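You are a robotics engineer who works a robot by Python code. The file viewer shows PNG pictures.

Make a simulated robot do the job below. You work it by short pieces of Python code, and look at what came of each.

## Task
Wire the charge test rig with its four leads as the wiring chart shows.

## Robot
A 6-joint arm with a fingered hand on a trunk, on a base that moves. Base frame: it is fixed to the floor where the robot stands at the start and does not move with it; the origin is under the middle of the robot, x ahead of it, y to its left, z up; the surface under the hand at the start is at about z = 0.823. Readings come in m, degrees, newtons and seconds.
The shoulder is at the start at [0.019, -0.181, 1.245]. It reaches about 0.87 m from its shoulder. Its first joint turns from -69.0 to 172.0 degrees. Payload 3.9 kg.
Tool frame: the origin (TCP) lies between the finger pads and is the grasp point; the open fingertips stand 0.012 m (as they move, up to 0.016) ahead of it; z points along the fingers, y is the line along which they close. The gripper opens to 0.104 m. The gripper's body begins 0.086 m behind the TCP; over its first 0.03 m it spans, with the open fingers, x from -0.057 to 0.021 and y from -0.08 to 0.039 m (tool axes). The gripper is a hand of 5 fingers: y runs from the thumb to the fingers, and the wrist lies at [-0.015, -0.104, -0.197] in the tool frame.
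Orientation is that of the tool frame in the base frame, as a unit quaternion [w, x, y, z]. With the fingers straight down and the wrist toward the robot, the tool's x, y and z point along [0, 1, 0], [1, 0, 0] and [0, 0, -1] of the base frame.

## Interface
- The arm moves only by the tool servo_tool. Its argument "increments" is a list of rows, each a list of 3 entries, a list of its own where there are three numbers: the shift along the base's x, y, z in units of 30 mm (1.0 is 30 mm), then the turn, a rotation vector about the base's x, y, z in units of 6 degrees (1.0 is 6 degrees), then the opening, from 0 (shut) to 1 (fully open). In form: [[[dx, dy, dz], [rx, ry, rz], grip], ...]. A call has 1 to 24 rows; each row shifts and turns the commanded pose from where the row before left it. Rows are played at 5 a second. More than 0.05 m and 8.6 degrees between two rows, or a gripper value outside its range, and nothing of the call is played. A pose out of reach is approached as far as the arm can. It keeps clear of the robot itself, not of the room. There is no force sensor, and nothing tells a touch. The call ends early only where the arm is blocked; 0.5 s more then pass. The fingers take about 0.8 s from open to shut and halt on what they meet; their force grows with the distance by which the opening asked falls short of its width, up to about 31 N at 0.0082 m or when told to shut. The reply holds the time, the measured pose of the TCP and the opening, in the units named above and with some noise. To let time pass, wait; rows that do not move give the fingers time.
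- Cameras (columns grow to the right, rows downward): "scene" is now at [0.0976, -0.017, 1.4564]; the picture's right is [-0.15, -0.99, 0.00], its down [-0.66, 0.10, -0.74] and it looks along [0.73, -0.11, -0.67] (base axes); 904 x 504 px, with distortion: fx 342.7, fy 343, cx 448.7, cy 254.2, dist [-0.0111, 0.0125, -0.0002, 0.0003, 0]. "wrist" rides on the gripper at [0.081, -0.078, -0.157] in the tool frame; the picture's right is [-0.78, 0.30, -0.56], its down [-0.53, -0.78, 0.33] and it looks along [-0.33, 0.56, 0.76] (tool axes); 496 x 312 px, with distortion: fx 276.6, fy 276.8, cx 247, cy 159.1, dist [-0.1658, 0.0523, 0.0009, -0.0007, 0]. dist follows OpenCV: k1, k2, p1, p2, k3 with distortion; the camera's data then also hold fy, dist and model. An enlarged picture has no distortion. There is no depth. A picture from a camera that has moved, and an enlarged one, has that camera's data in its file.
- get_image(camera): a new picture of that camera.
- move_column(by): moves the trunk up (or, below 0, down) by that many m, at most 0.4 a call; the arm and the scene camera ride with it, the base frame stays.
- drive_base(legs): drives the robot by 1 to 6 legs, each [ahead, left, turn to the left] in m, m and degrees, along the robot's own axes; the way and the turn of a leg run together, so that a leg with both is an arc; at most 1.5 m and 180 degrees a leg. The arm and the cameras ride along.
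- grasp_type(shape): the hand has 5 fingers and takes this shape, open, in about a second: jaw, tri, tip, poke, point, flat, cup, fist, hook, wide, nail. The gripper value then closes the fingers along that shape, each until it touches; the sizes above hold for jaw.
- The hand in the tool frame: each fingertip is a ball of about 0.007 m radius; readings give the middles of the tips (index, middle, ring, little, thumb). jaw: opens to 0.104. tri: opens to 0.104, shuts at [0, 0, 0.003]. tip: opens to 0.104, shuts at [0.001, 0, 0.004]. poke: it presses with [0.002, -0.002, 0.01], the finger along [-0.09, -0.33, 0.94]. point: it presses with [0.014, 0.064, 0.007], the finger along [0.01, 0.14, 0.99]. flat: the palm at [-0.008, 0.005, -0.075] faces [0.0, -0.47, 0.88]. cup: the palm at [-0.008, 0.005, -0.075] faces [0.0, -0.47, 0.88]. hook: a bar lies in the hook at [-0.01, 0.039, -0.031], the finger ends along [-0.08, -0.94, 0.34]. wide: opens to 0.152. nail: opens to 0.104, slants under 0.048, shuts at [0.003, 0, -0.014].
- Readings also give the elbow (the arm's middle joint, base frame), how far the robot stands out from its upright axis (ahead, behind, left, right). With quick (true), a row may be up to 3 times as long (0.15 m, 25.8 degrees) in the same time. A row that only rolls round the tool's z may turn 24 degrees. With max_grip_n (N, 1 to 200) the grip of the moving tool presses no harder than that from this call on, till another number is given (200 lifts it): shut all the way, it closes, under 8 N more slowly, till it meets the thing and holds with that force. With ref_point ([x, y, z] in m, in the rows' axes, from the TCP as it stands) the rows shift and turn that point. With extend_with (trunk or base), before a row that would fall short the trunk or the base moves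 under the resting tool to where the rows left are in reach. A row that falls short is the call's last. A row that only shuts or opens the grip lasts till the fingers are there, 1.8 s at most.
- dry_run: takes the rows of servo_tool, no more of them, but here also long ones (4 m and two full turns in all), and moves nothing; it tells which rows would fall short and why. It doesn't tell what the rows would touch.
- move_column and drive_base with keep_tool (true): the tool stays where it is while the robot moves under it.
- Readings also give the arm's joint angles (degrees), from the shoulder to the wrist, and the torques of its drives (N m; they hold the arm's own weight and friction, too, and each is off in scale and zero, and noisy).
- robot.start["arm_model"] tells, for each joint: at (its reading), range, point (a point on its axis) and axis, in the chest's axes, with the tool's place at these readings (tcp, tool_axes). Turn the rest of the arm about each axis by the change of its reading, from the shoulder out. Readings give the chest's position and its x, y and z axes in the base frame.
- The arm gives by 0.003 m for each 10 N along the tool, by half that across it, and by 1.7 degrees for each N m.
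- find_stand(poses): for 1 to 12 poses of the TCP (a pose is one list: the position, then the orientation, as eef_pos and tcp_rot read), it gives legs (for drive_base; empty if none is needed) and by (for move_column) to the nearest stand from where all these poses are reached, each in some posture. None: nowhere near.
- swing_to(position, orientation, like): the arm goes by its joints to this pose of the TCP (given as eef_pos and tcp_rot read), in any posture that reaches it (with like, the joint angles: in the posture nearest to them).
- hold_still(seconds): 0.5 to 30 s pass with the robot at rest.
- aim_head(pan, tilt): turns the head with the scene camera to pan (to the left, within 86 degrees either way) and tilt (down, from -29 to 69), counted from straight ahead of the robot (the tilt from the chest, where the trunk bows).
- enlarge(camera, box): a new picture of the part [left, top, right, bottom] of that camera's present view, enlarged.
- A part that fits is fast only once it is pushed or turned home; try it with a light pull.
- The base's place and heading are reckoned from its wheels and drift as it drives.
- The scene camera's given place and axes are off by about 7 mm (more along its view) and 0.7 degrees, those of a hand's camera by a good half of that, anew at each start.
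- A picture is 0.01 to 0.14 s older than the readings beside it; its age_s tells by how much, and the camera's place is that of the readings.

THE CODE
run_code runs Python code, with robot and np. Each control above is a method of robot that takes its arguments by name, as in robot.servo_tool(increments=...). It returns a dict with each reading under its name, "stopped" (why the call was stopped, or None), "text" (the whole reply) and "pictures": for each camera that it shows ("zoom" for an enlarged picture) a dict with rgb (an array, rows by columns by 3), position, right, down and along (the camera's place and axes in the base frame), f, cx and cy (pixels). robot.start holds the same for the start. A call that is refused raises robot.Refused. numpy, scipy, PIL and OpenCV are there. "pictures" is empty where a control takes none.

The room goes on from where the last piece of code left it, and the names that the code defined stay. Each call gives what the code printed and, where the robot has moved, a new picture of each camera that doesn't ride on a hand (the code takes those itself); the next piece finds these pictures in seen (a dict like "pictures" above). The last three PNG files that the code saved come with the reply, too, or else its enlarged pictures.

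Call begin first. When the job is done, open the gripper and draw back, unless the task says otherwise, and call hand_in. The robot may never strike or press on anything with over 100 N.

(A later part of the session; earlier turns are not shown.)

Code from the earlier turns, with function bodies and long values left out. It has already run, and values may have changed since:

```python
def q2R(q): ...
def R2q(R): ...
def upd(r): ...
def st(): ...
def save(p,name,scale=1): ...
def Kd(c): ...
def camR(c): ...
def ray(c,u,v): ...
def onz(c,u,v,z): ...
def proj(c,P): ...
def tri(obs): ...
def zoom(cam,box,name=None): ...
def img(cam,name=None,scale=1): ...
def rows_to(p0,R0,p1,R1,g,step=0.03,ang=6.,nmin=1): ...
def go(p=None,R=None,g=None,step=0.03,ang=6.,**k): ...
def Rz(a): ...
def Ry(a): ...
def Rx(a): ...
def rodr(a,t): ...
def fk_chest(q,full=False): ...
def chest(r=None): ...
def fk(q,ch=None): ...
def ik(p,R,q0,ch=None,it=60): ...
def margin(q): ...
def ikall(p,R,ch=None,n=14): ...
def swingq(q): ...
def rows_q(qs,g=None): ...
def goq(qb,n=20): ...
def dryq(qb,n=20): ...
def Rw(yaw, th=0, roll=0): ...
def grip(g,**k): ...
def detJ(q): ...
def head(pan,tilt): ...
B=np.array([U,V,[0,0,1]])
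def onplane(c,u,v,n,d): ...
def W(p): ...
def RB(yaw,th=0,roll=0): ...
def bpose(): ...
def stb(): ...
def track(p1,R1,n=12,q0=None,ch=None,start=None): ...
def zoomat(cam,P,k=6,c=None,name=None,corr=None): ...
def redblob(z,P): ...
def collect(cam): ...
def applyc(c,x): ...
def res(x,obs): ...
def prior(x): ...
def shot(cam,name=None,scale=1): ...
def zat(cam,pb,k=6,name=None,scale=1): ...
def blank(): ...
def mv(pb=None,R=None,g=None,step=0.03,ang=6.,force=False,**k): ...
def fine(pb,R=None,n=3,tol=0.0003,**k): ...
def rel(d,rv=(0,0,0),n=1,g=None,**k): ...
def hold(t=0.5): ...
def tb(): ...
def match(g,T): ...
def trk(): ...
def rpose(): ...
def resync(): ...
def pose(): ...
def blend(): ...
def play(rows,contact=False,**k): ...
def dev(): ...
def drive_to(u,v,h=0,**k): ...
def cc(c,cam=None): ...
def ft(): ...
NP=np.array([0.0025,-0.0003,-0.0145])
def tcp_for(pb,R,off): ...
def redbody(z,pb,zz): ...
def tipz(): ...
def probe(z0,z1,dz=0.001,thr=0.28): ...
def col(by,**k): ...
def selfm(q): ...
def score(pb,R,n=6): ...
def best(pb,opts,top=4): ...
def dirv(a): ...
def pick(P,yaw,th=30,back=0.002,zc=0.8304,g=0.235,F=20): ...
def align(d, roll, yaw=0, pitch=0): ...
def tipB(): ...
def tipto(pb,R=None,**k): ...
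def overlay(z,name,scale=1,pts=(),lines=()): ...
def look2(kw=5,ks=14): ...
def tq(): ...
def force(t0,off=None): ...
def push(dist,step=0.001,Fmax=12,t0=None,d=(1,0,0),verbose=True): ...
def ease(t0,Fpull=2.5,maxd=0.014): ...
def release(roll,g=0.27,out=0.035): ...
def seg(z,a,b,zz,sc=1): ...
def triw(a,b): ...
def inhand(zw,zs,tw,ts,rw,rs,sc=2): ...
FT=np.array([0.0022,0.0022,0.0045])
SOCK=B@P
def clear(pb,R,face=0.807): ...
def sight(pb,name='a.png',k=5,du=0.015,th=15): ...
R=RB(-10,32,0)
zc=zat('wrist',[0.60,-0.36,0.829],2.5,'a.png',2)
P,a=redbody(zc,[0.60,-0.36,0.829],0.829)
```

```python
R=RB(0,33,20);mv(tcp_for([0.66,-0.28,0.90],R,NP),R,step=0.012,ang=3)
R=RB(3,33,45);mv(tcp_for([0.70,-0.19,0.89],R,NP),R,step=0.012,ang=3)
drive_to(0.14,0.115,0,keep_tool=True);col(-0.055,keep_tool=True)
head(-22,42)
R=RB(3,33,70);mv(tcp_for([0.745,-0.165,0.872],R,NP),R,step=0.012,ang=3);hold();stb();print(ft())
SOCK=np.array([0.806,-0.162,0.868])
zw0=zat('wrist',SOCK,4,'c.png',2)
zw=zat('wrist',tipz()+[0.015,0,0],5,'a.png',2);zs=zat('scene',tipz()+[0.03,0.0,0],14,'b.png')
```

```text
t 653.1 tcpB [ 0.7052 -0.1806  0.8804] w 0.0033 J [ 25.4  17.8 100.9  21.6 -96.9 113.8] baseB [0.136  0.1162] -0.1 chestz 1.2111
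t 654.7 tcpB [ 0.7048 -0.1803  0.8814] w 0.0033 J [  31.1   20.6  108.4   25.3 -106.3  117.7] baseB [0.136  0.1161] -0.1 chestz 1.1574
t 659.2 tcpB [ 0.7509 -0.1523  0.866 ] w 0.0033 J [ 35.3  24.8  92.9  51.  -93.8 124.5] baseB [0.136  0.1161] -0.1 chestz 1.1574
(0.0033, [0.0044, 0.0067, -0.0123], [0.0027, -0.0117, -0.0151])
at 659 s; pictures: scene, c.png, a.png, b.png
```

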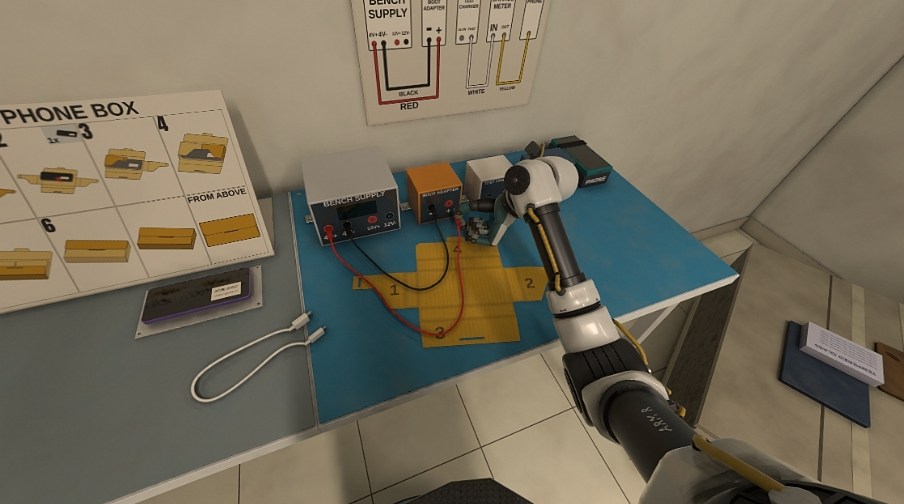

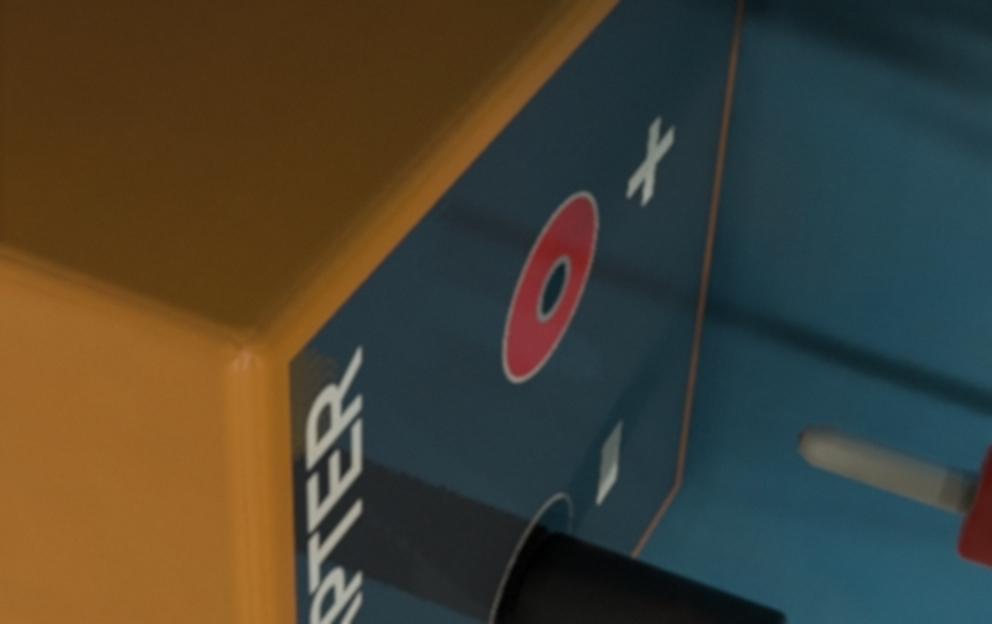

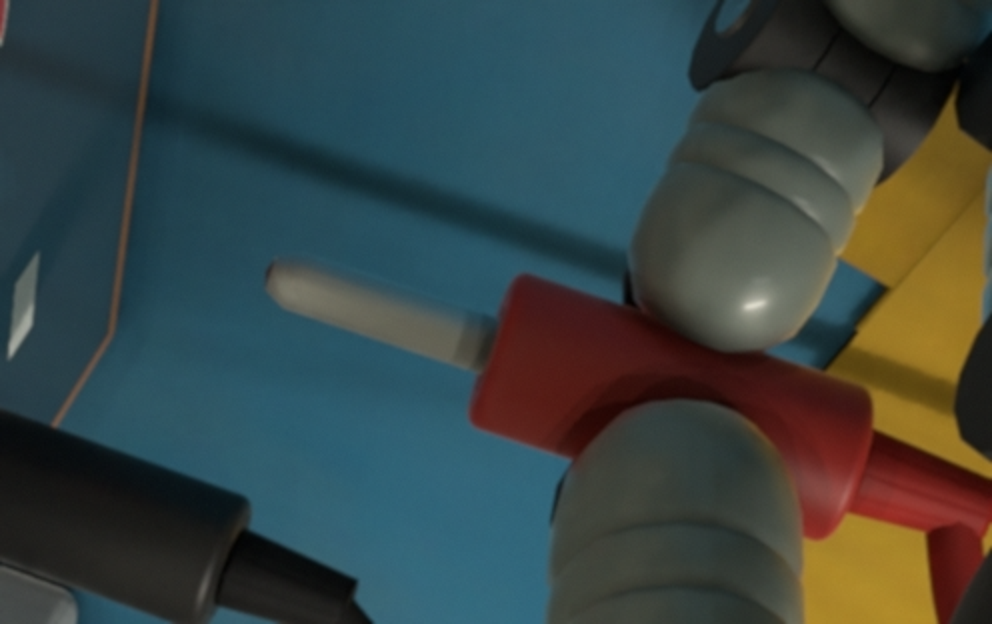

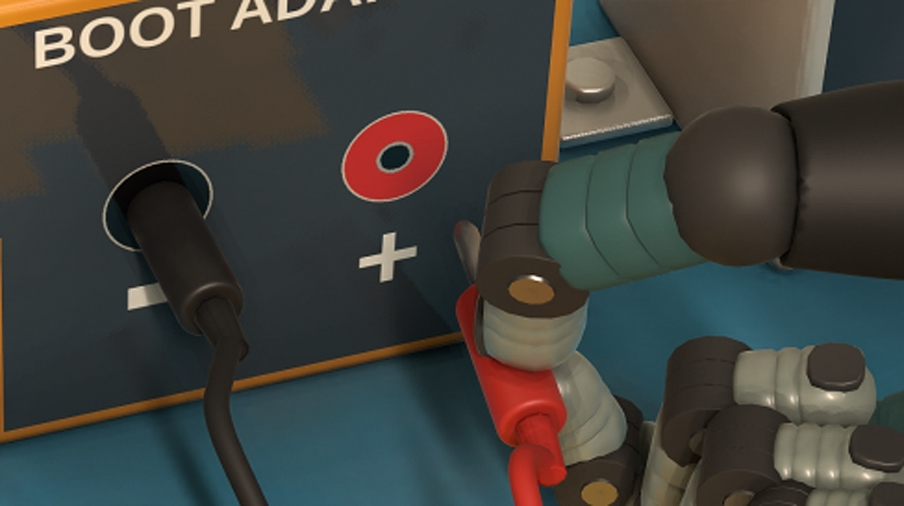

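```python
TIP,DIR=inhand(zw,zs,(266,280),(464,229),(858,470),(533,425))
P,e=triw((zw0,554/2,288/2),(zs,395,156));SOCK=B@P;print(SOCK,e)
R=align(DIR,70);print(score(tcp_for(SOCK+[0.025,0,0],R,TIP),R),clear(tcp_for(SOCK+[0.016,0,0],R,TIP),R,SOCK[0]))
tipto(SOCK-[0.018,0,0],R,step=0.005,ang=2);tipto(SOCK-[0.005,0,0],R,step=0.004);hold();stb()
zw,zs=look2()
```

```text
tip tool [ 0.0295 -0.0047 -0.0016] dir [ 0.9244 -0.0689  0.3751] len 0.0416 err [-0.5 -0.3 -0.4] [0.3 0.2 0.2] th 22.1 yaw -3.9
[ 0.8019 -0.166   0.8686] [0.0006 0.0002 0.0005]
(16.135945080675015, array([ 54.0673,  19.1818,   0.    ,  62.9523,  45.3371, -98.8641, 110.1808])) (-0.0001, 0.0025)
t 662.3 tcpB [ 0.7701 -0.1548  0.862 ] w 0.0033 J [  46.8   21.8   76.    49.8 -102.   115.6] baseB [0.136  0.1161] -0.1 chestz 1.157
at 662 s; pictures: scene, a.png, b.png
```

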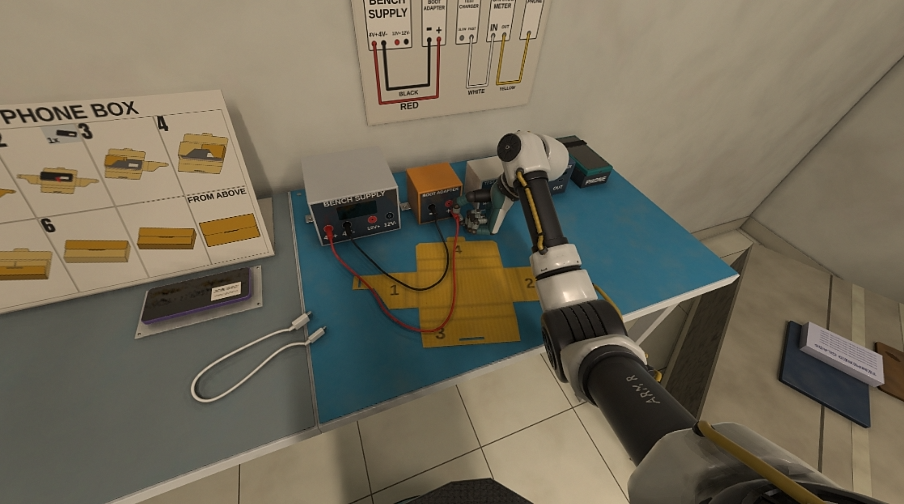

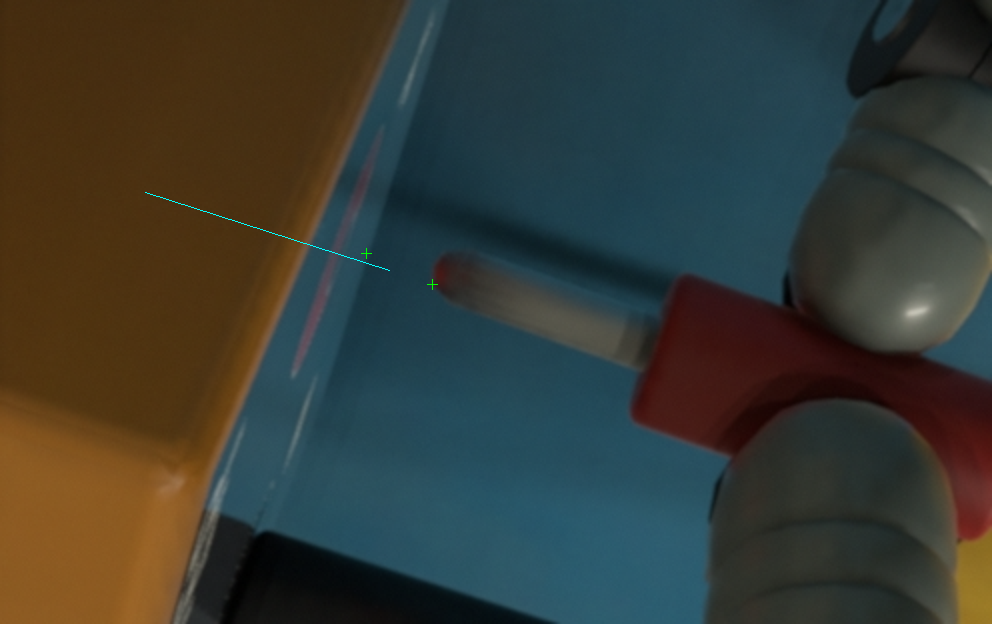

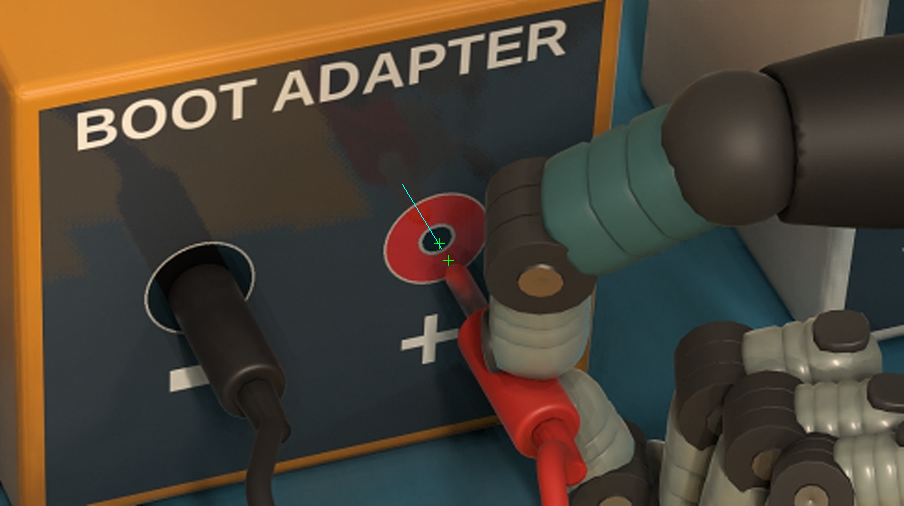

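```python
def diff(zw,zs,tw,sw,ts,ss,sc=2):
    A,e1=triw((zw,tw[0]/sc,tw[1]/sc),(zs,*ts));C,e2=triw((zw,sw[0]/sc,sw[1]/sc),(zs,*ss))
    d=B@(C-A);print('socket - tip mm',np.round(d*1000,2),'skew diff',np.round((e2-e1)*1000,2));return d
d=diff(zw,zs,(434,274),(337,251),(455,271),(437,238))
SOCK=tipB()+d
rel([0.003,d[1],d[2]]);hold()
t0=push(0.009,0.0015,7)
if force(t0)[0]<6:
    grip(0,max_grip_n=28);push(0.021,0.0015,19,t0)
zs=zat('scene',SOCK-[0.005,0.0,0],20,'b.png');print(ft())
```

```text
socket - tip mm [ 6.63 -0.09  0.81] skew diff [0.55 0.4  0.4 ]
[-2.3 -0.  -0.1] [-0.9 -0.5 -0.1] [ 0.4 -0.2  0.1]
[-0.8 -0.  -0.1] [-1.5  0.6 -0.7] [ 0.1 -0.3  0.4]
[ 0.7 -0.  -0.1] [-1.4 -1.3 -0.7] [0.  0.3 0.3]
[ 2.2 -0.  -0.1] [-1.9 -0.7 -0.8] [ 0.1 -0.4  0.8]
[ 3.7 -0.  -0.1] [-1.5 -0.3 -0.3] [ 0.5 -0.6 -0.4]
[ 5.2 -0.  -0.1] [-1.9  1.1 -0.3] [ 1.8 -0.3  0.5]
[ 6.7 -0.  -0.1] [-0.9  0.4 -0.5] [ 1.3  1.  -0.8]
[ 8.2 -0.  -0.1] [-0.5 -0.5  0.8] [ 0.9  1.  -0.3]
[ 9.7 -0.  -0.1] [-1.3 -0.1  1. ] [ 1.8  1.2 -0.9]
[11.2 -0.  -0.1] [-0.1 -1.4  0.7] [ 1.2  1.2 -0.8]
[12.7 -0.  -0.1] [ 0.3 -1.4  0.2] [ 1.4  1.3 -0.9]
[14.2 -0.  -0.1] [-0.8 -1.3  0.1] [ 2.2  1.6 -1.1]
[15.7 -0.  -0.1] [-0.5 -1.1 -0. ] [ 2.5  1.3 -1. ]
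[17.2 -0.  -0.1] [-0.7 -1.9  1.3] [ 2.2  1.8 -1.1]
[18.7 -0.  -0.1] [-1.2 -1.5  0.9] [ 3.3  2.3 -1.7]
[20.2 -0.  -0.1] [-0.4 -1.4 -0.8] [-0.3  0.   0.8]
[21.7 -0.  -0.1] [-0.7 -1.6 -0.8] [-0.4 -0.1  1.2]
[23.2 -0.  -0.1] [-2.  -1.   1.2] [-0.4 -0.3  1.2]
[24.7 -0.  -0.1] [-0.7 -0.9  0.3] [ 4.   1.6 -1.1]
[26.2 -0.  -0.1] [-2.1 -0.9  0.3] [ 7.4  1.1 -0.3]
(0.0, [0.0044, 0.002, -0.0144], [0.0015, -0.0059, -0.0154])
at 679 s; pictures: scene, b.png
```

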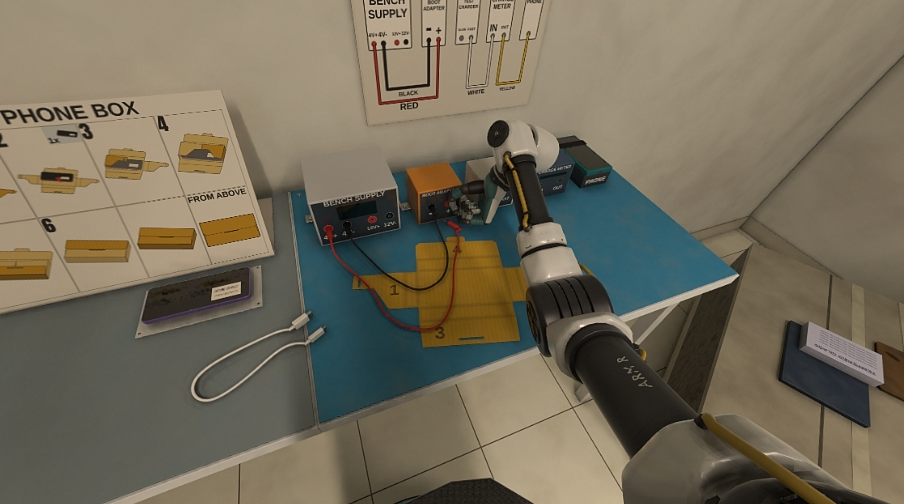

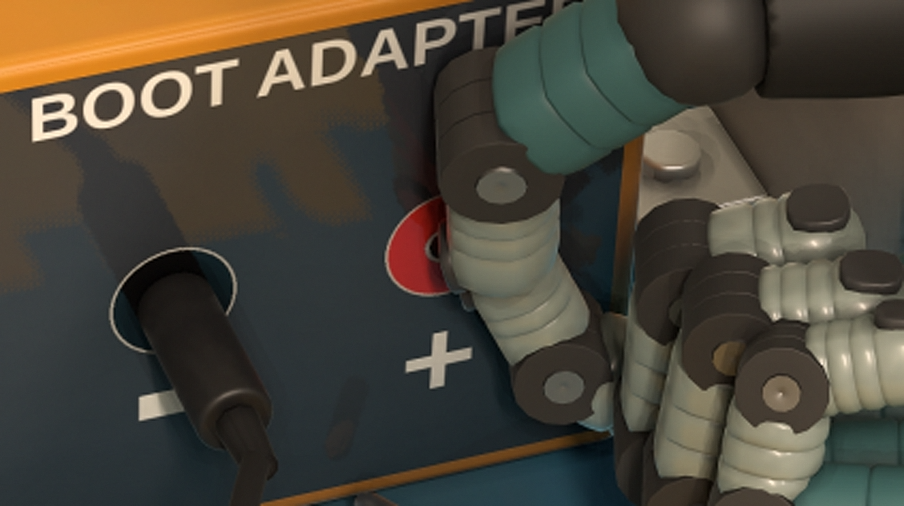

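```python
rel([-0.02,0,0.01],n=3,contact=True);rel([-0.02,-0.02,0.04],n=3);grip(0.235,max_grip_n=200)
col(0.055,keep_tool=True)
mv([0.70,-0.27,0.95],RB(20,40,40));stb()
zs=zat('scene',[0.76,-0.16,0.835],7,'b.png')
```

```text
t 686.2 tcpB [ 0.7626 -0.1738  0.9124] w 0.0246 J [  46.    23.1   70.6   50.1 -100.4  112.3] baseB [0.136  0.1161] -0.1 chestz 1.2112
t 688.0 tcpB [ 0.699  -0.271   0.9504] w 0.0246 J [ 26.8  40.4 100.5  46.7 -90.4 103.8] baseB [0.136  0.1161] -0.1 chestz 1.2121
at 688 s; pictures: scene, b.png
```

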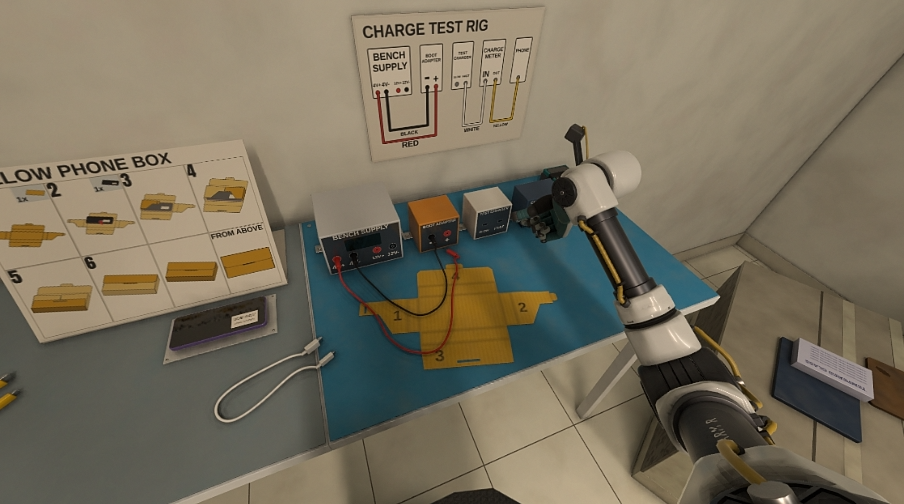

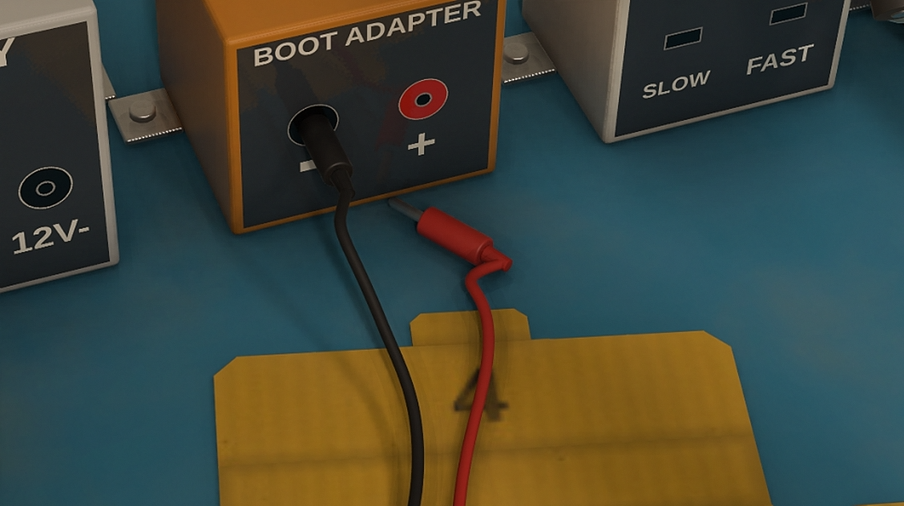

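```python
P=B@onz(zs,455,237,0.829);A,C,yaw=seg(zs,(390,203),(488,252),0.829);print(P,A,C,yaw,'black',B@onz(zs,375,290,0.84))
upd(robot.grasp_type(shape='poke'));grip(0)
R=RB(10,20,0)
st_=P+0.017*dirv(yaw+90)-0.002*dirv(yaw)
print(clear(tcp_for([st_[0],st_[1],0.832],R,FT),R,0.803))
mv(tcp_for([st_[0]-0.01,st_[1]-0.005,0.90],R,FT),R);mv(tcp_for([st_[0],st_[1],0.85],R,FT),R,step=0.01)
zw=zat('wrist',P,3,'a.png',2);zs=zat('scene',P,7,'b.png')
```

```text
[ 0.7728 -0.1666  0.829 ] [ 0.7964 -0.1514  0.829 ] [ 0.7621 -0.1746  0.829 ] 34.036133575227744 black [ 0.7489 -0.1277  0.84  ]
(0.0185, 0.0343)
at 694 s; pictures: scene, a.png, b.png
```

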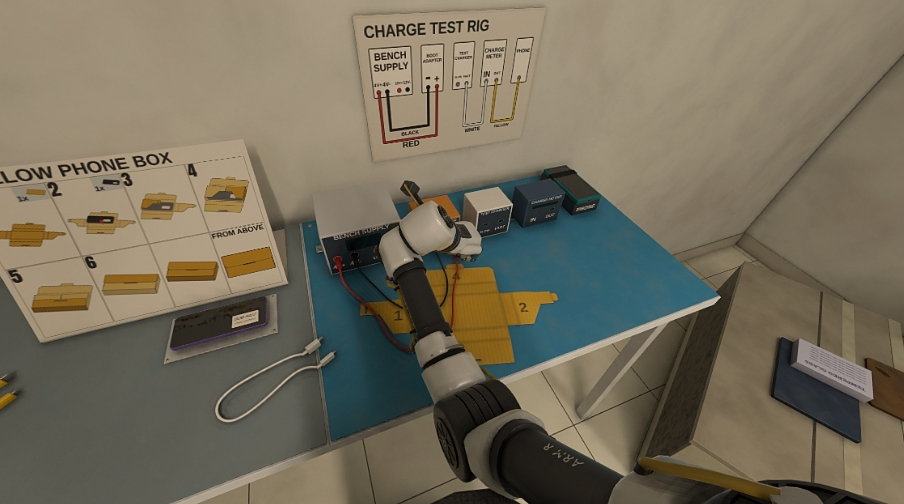

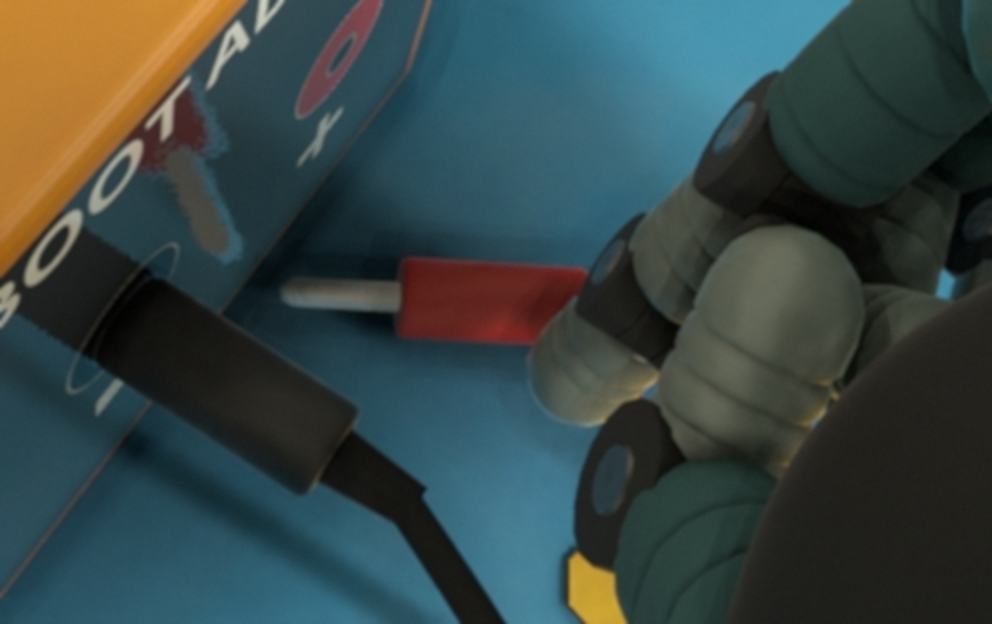

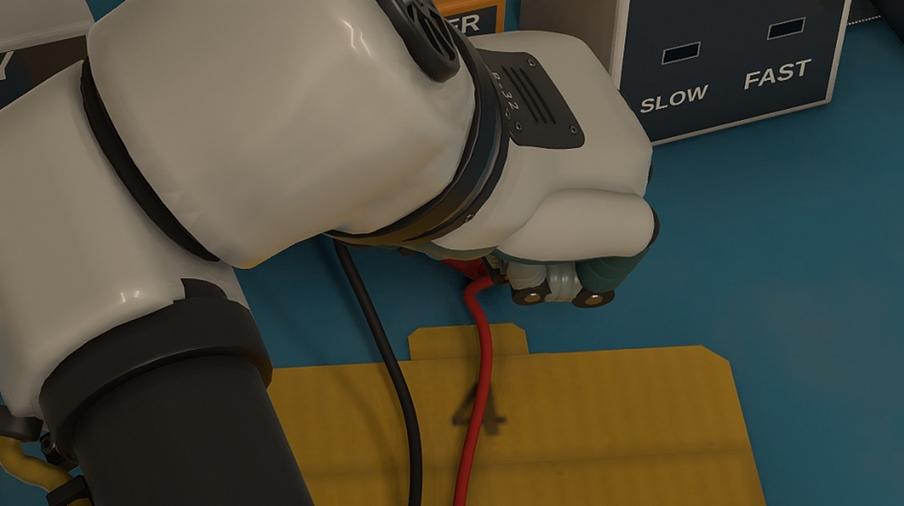

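```python
mv(tcp_for([0.765,-0.151,0.833],R,FT),R,step=0.005)
rel([0.002,-0.02,0],n=6,contact=True);a=zat('wrist',P+[0,-0.02,0],3)
rel([-0.002,-0.02,0],n=6,contact=True);b=zat('wrist',P+[0,-0.04,0],3);print(dev())
rel([0,0.004,0],contact=True);rel([-0.02,0,0.05],n=4)
c=zat('wrist',P+[0,-0.04,0],3)
save(np.hstack([a['rgb'],b['rgb'],c['rgb']]),'a.png')
```

```text
[-0.3  0.9 -0.8]
at 700 s; pictures: scene, a.png
```

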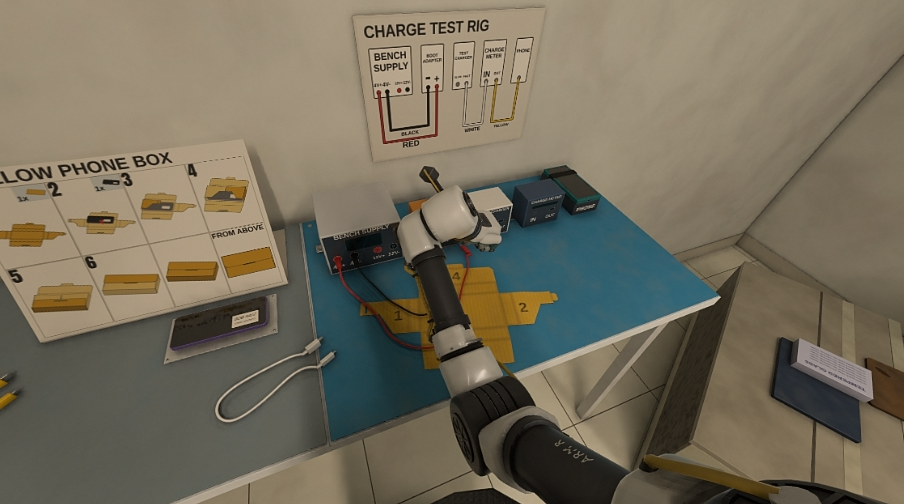

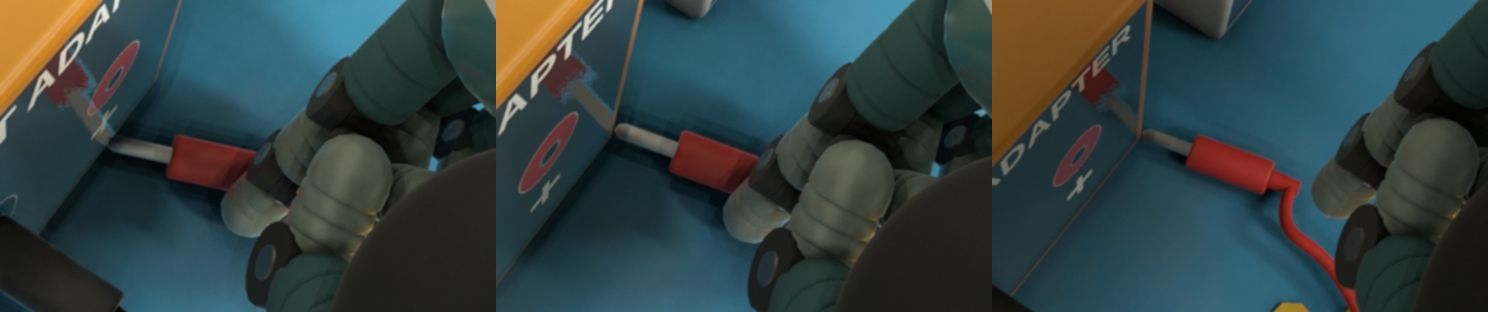

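```python
upd(robot.grasp_type(shape='nail'));grip(0.215)
R=RB(10,33,0);mv(tcp_for([0.735,-0.205,0.885],R,NP),R)
zc=zat('wrist',[0.775,-0.197,0.829],3,'a.png',1.5);P,a=redbody(zc,[0.775,-0.197,0.829],0.829);print(P,a)
R=RB(a,33,0);T=tcp_for(P-0.004*dirv(a),R,NP);print(clear(T,R,0.803),score(T,R))
```

```text
[ 0.7741 -0.1988  0.829 ] 12.841642122922766
(-0.0023, 0.0183) (np.float64(19.434120652961443), array([ 29.5655,   0.6777,   0.    ,  71.7649, -32.5551, -62.6375,  94.0173]))
at 704 s; pictures: scene, a.png
```

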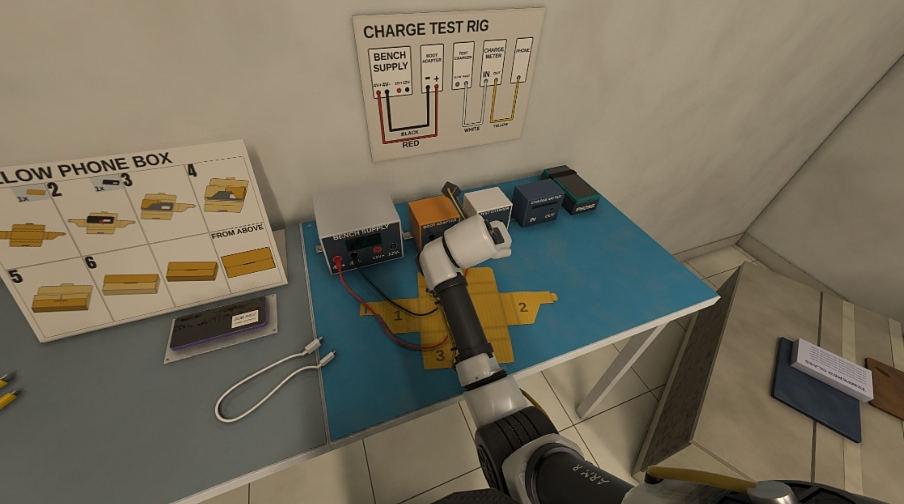

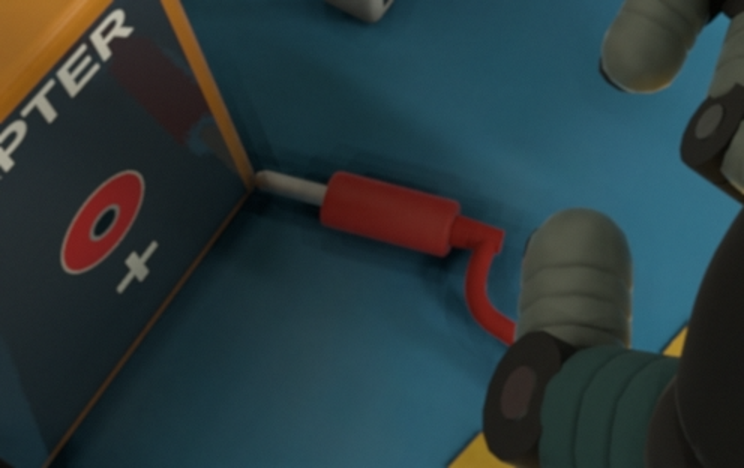

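```python
def pick(P,yaw,th=30,back=0.002,zc=0.8304,g=0.235,F=20,lift=(0,0,0.024)):
    R=RB(yaw,th,0);G=np.array(P)-back*dirv(yaw)
    grip(g,max_grip_n=200)
    mv(tcp_for([G[0],G[1],zc+0.03],R,NP),R,step=0.02)
    mv(tcp_for([G[0],G[1],zc+0.006],R,NP),R,step=0.01)
    probe(zc+0.005,zc,thr=0.22)
    a=zat('wrist',tipz(),4)
    grip(0,max_grip_n=5);hold();print(ft())
    rel(lift,n=4);grip(0,max_grip_n=F);print(ft())
    b=zat('wrist',tipz(),4)
    save(np.hstack([a['rgb'],b['rgb']]),'a.png',1.5)
pick(P,a,th=33,back=0.003,zc=0.8308,g=0.215,lift=(-0.015,0,0.022))
```

```text
[0.835, 0.5, -0.1, 0.05, 0.16]
   [0.834, 0.6, 0.3, -0.1, 0.14]
   [0.833, -0.5, 0.1, 0.01, 0.13]
   [0.832, -0.0, -0.2, 0.05, 0.06]
   [0.831, -1.3, -0.5, 0.0, -0.01]
   [0.83, -0.0, -0.6, 0.29, -0.02]
(0.0063, [0.0039, 0.007, -0.0144], [0.0029, -0.0135, -0.0157])
(0.0042, [0.0034, 0.0072, -0.0129], [0.0037, -0.0122, -0.0149])
at 713 s; pictures: scene, a.png
```

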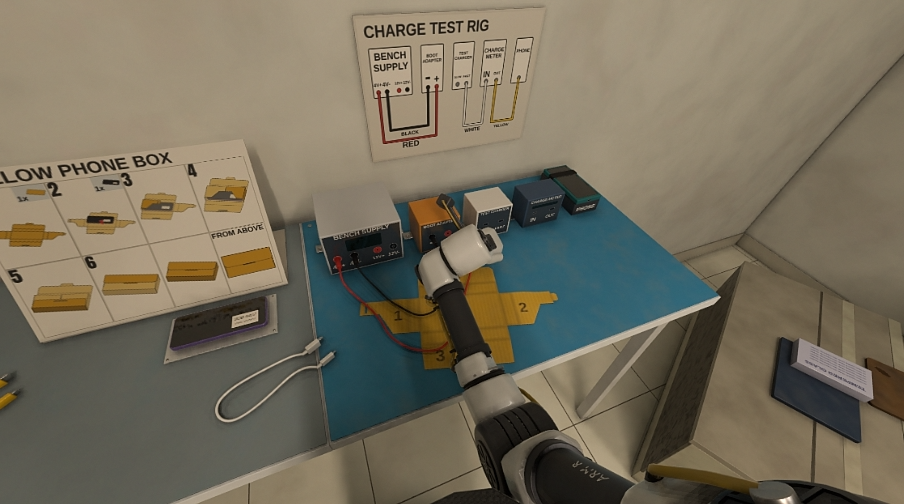

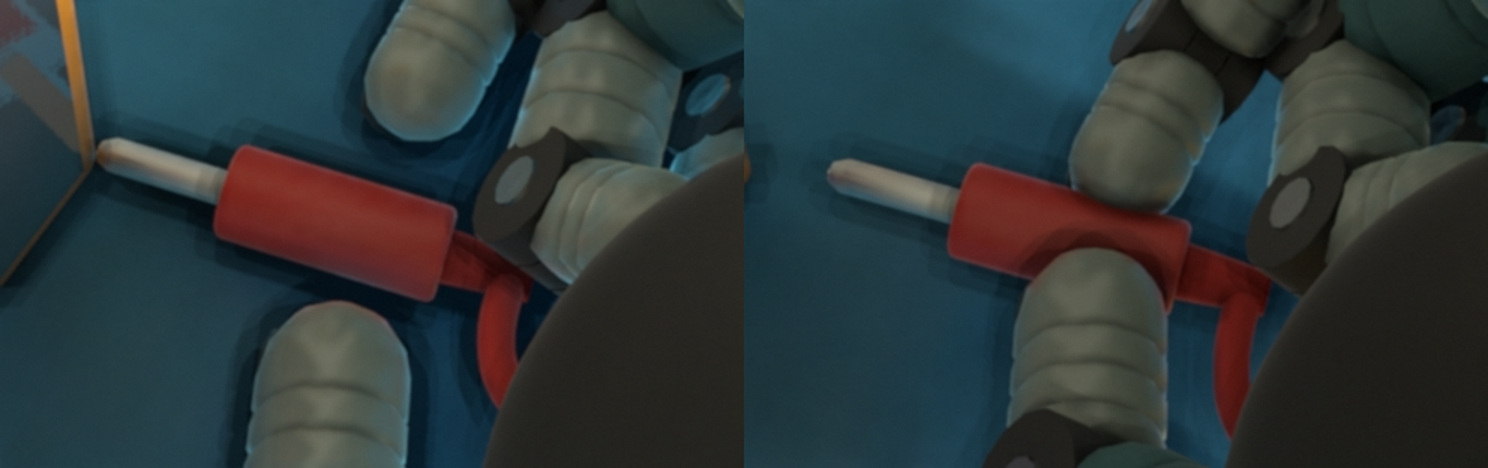

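```python
R=RB(3,33,45);mv(tcp_for([0.735,-0.18,0.875],R,NP),R,step=0.01,ang=3)
col(-0.04,keep_tool=True)
R=RB(3,33,70);mv(tcp_for([0.748,-0.167,0.870],R,NP),R,step=0.01,ang=3);hold();stb();print(ft())
zw0=zat('wrist',SOCK,4,'c.png',2)
zw=zat('wrist',tipz()+[0.015,0,0],5,'a.png',2);zs=zat('scene',tipz()+[0.03,0.0,0],14,'b.png')
```

```text
t 717.7 tcpB [ 0.7421 -0.1711  0.8664] w 0.0026 J [ 34.3  14.9  96.5  19.2 -99.6 112.1] baseB [0.136  0.1161] -0.1 chestz 1.1709
t 720.4 tcpB [ 0.7522 -0.1544  0.8653] w 0.0026 J [ 34.4  24.1  89.9  50.3 -91.8 122.1] baseB [0.136  0.1161] -0.1 chestz 1.1709
(0.0026, [0.0034, 0.0072, -0.0129], [0.0037, -0.0122, -0.0149])
at 720 s; pictures: scene, c.png, a.png, b.png
```

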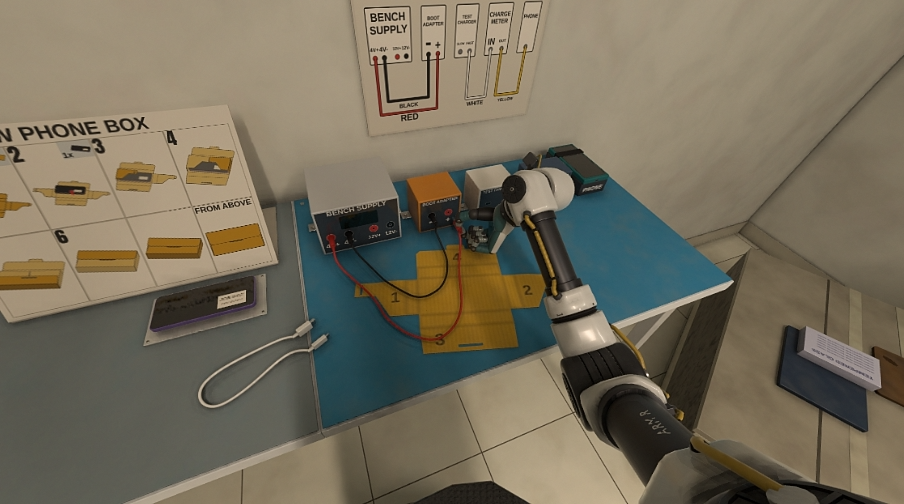

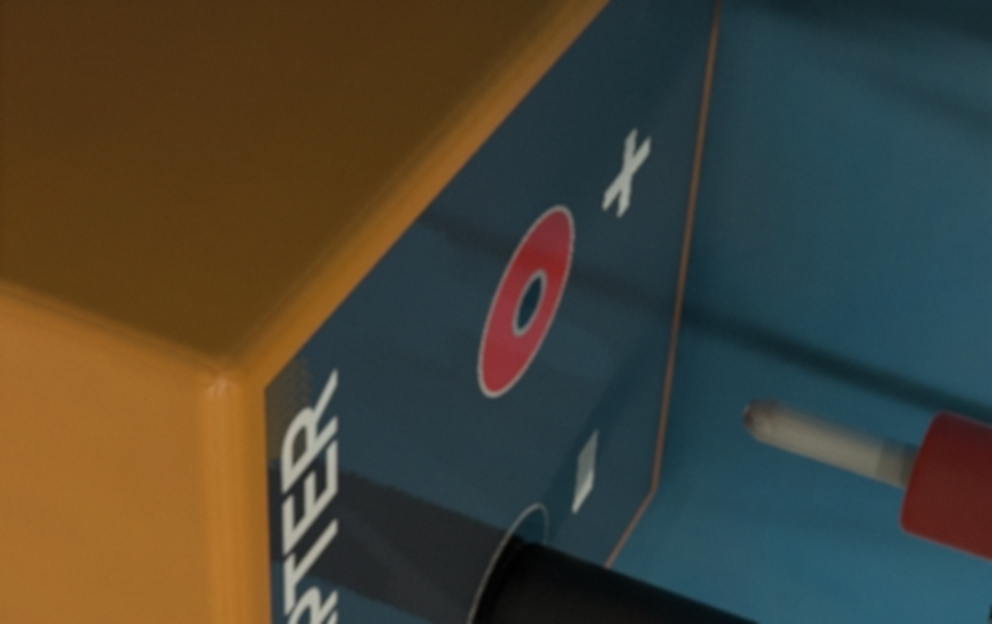

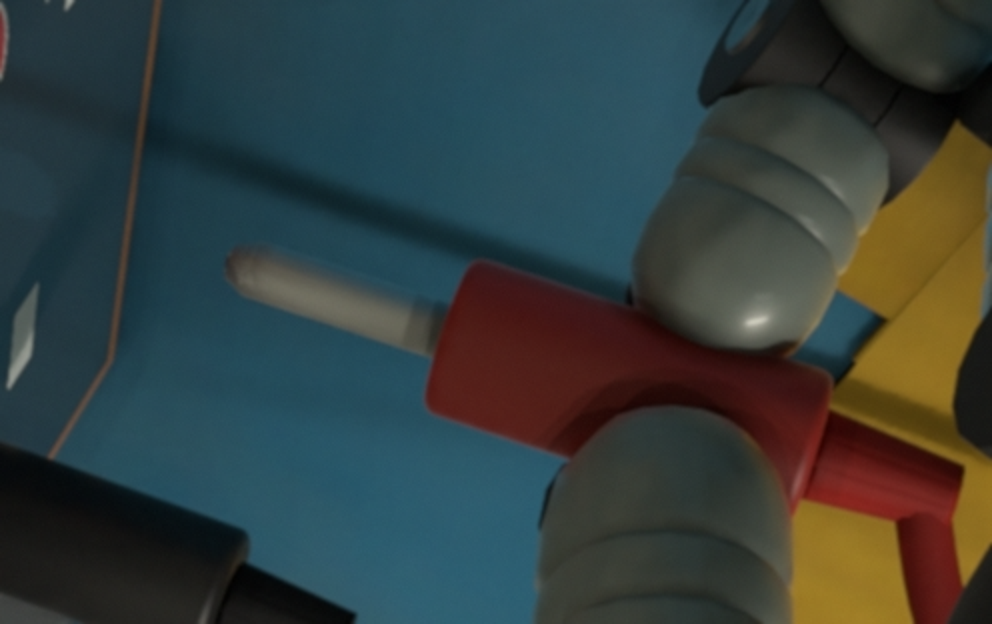

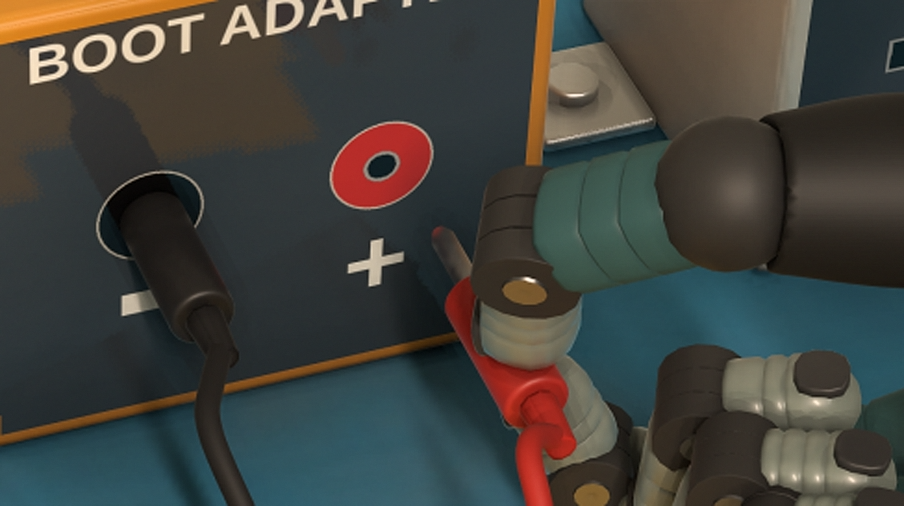

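```python
TIP,DIR=inhand(zw,zs,(227,267),(440,233),(815,454),(537,404))
P,e=triw((zw0,530/2,303/2),(zs,381,165));SOCK=B@P;print(SOCK,e)
R=align(DIR,70);print(score(tcp_for(SOCK+[0.025,0,0],R,TIP),R),clear(tcp_for(SOCK+[0.016,0,0],R,TIP),R,SOCK[0]))
tipto(SOCK-[0.014,0,0],R,step=0.005,ang=2);tipto(SOCK-[0.002,0,0],R,step=0.003);hold();stb()
def look2(kw=6,ks=24):
    T=tipB();d=B@pose()[1]@DIR
    zw=zat('wrist',T-0.005*d,kw,'a.png',2);zs=zat('scene',T-0.005*d,ks,'b.png')
    return zw,zs
zw,zs=look2()
```

```text
tip tool [ 0.0311 -0.0037  0.002 ] dir [ 0.8729 -0.0179  0.4875] len 0.0412 err [-0.8 -0.4 -0.6] [-0.5 -0.3 -0.3] th 29.2 yaw -1.0
[ 0.8024 -0.1656  0.8691] [0.0001 0.     0.0001]
(23.11395270395174, array([ 46.2415,  19.3074,   0.    ,  71.0888,  44.9702, -91.2834, 114.7627])) (-0.0007, 0.0081)
t 723.2 tcpB [ 0.7725 -0.154   0.8612] w 0.0019 J [ 40.1  21.5  81.3  47.8 -93.1 118.9] baseB [0.136  0.1161] -0.1 chestz 1.1709
at 723 s; pictures: scene, a.png, b.png
```

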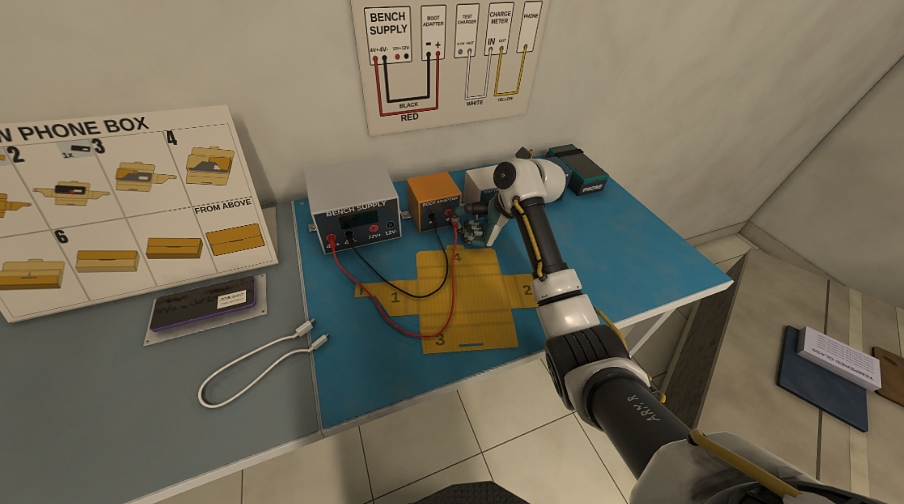

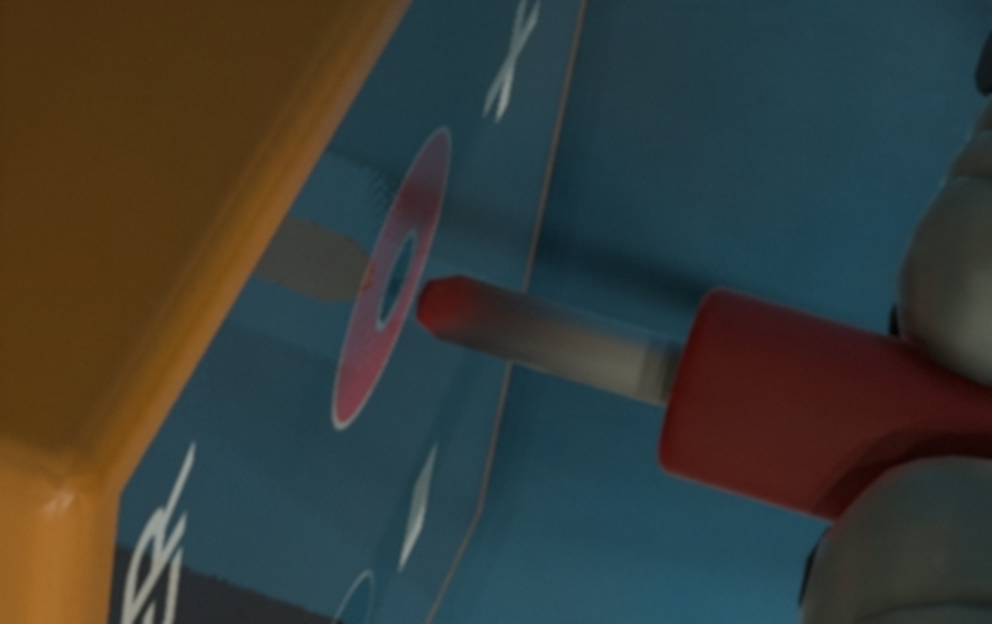

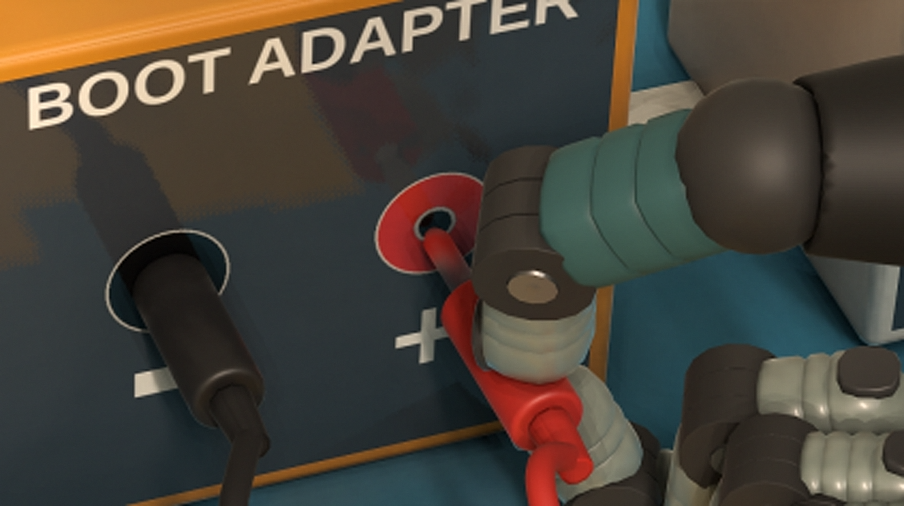

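```python
d=diff(zw,zs,(419,302),(398,280),(434,235),(435,223))
SOCK=tipB()+d
rel([0.0,d[1],d[2]]);hold()
t0=push(0.006,0.001,5)
zw,zs=look2()
```

```text
socket - tip mm [ 1.39 -1.18  0.  ] skew diff [0.52 0.29 0.43]
[-0.2 -0.2  0.2] [-0.3 -0.3  0.6] [ 0.6  0.3 -0.4]
[ 0.8 -0.2  0.2] [ 0.9  0.4 -0.3] [ 0.6  0.2 -0.1]
[ 1.8 -0.2  0.2] [ 0.1 -0.4  0.7] [ 1.   0.1 -0.4]
[ 2.8 -0.2  0.2] [-0.8 -0.4  0.7] [ 0.8  0.3 -0. ]
[ 3.8 -0.2  0.2] [ 0.1 -0.5 -0.6] [ 0.9 -0.  -0.3]
[ 4.8 -0.2  0.2] [ 0.6 -0.2  0.6] [ 1.9  0.1 -0.8]
at 727 s; pictures: scene, a.png, b.png
```

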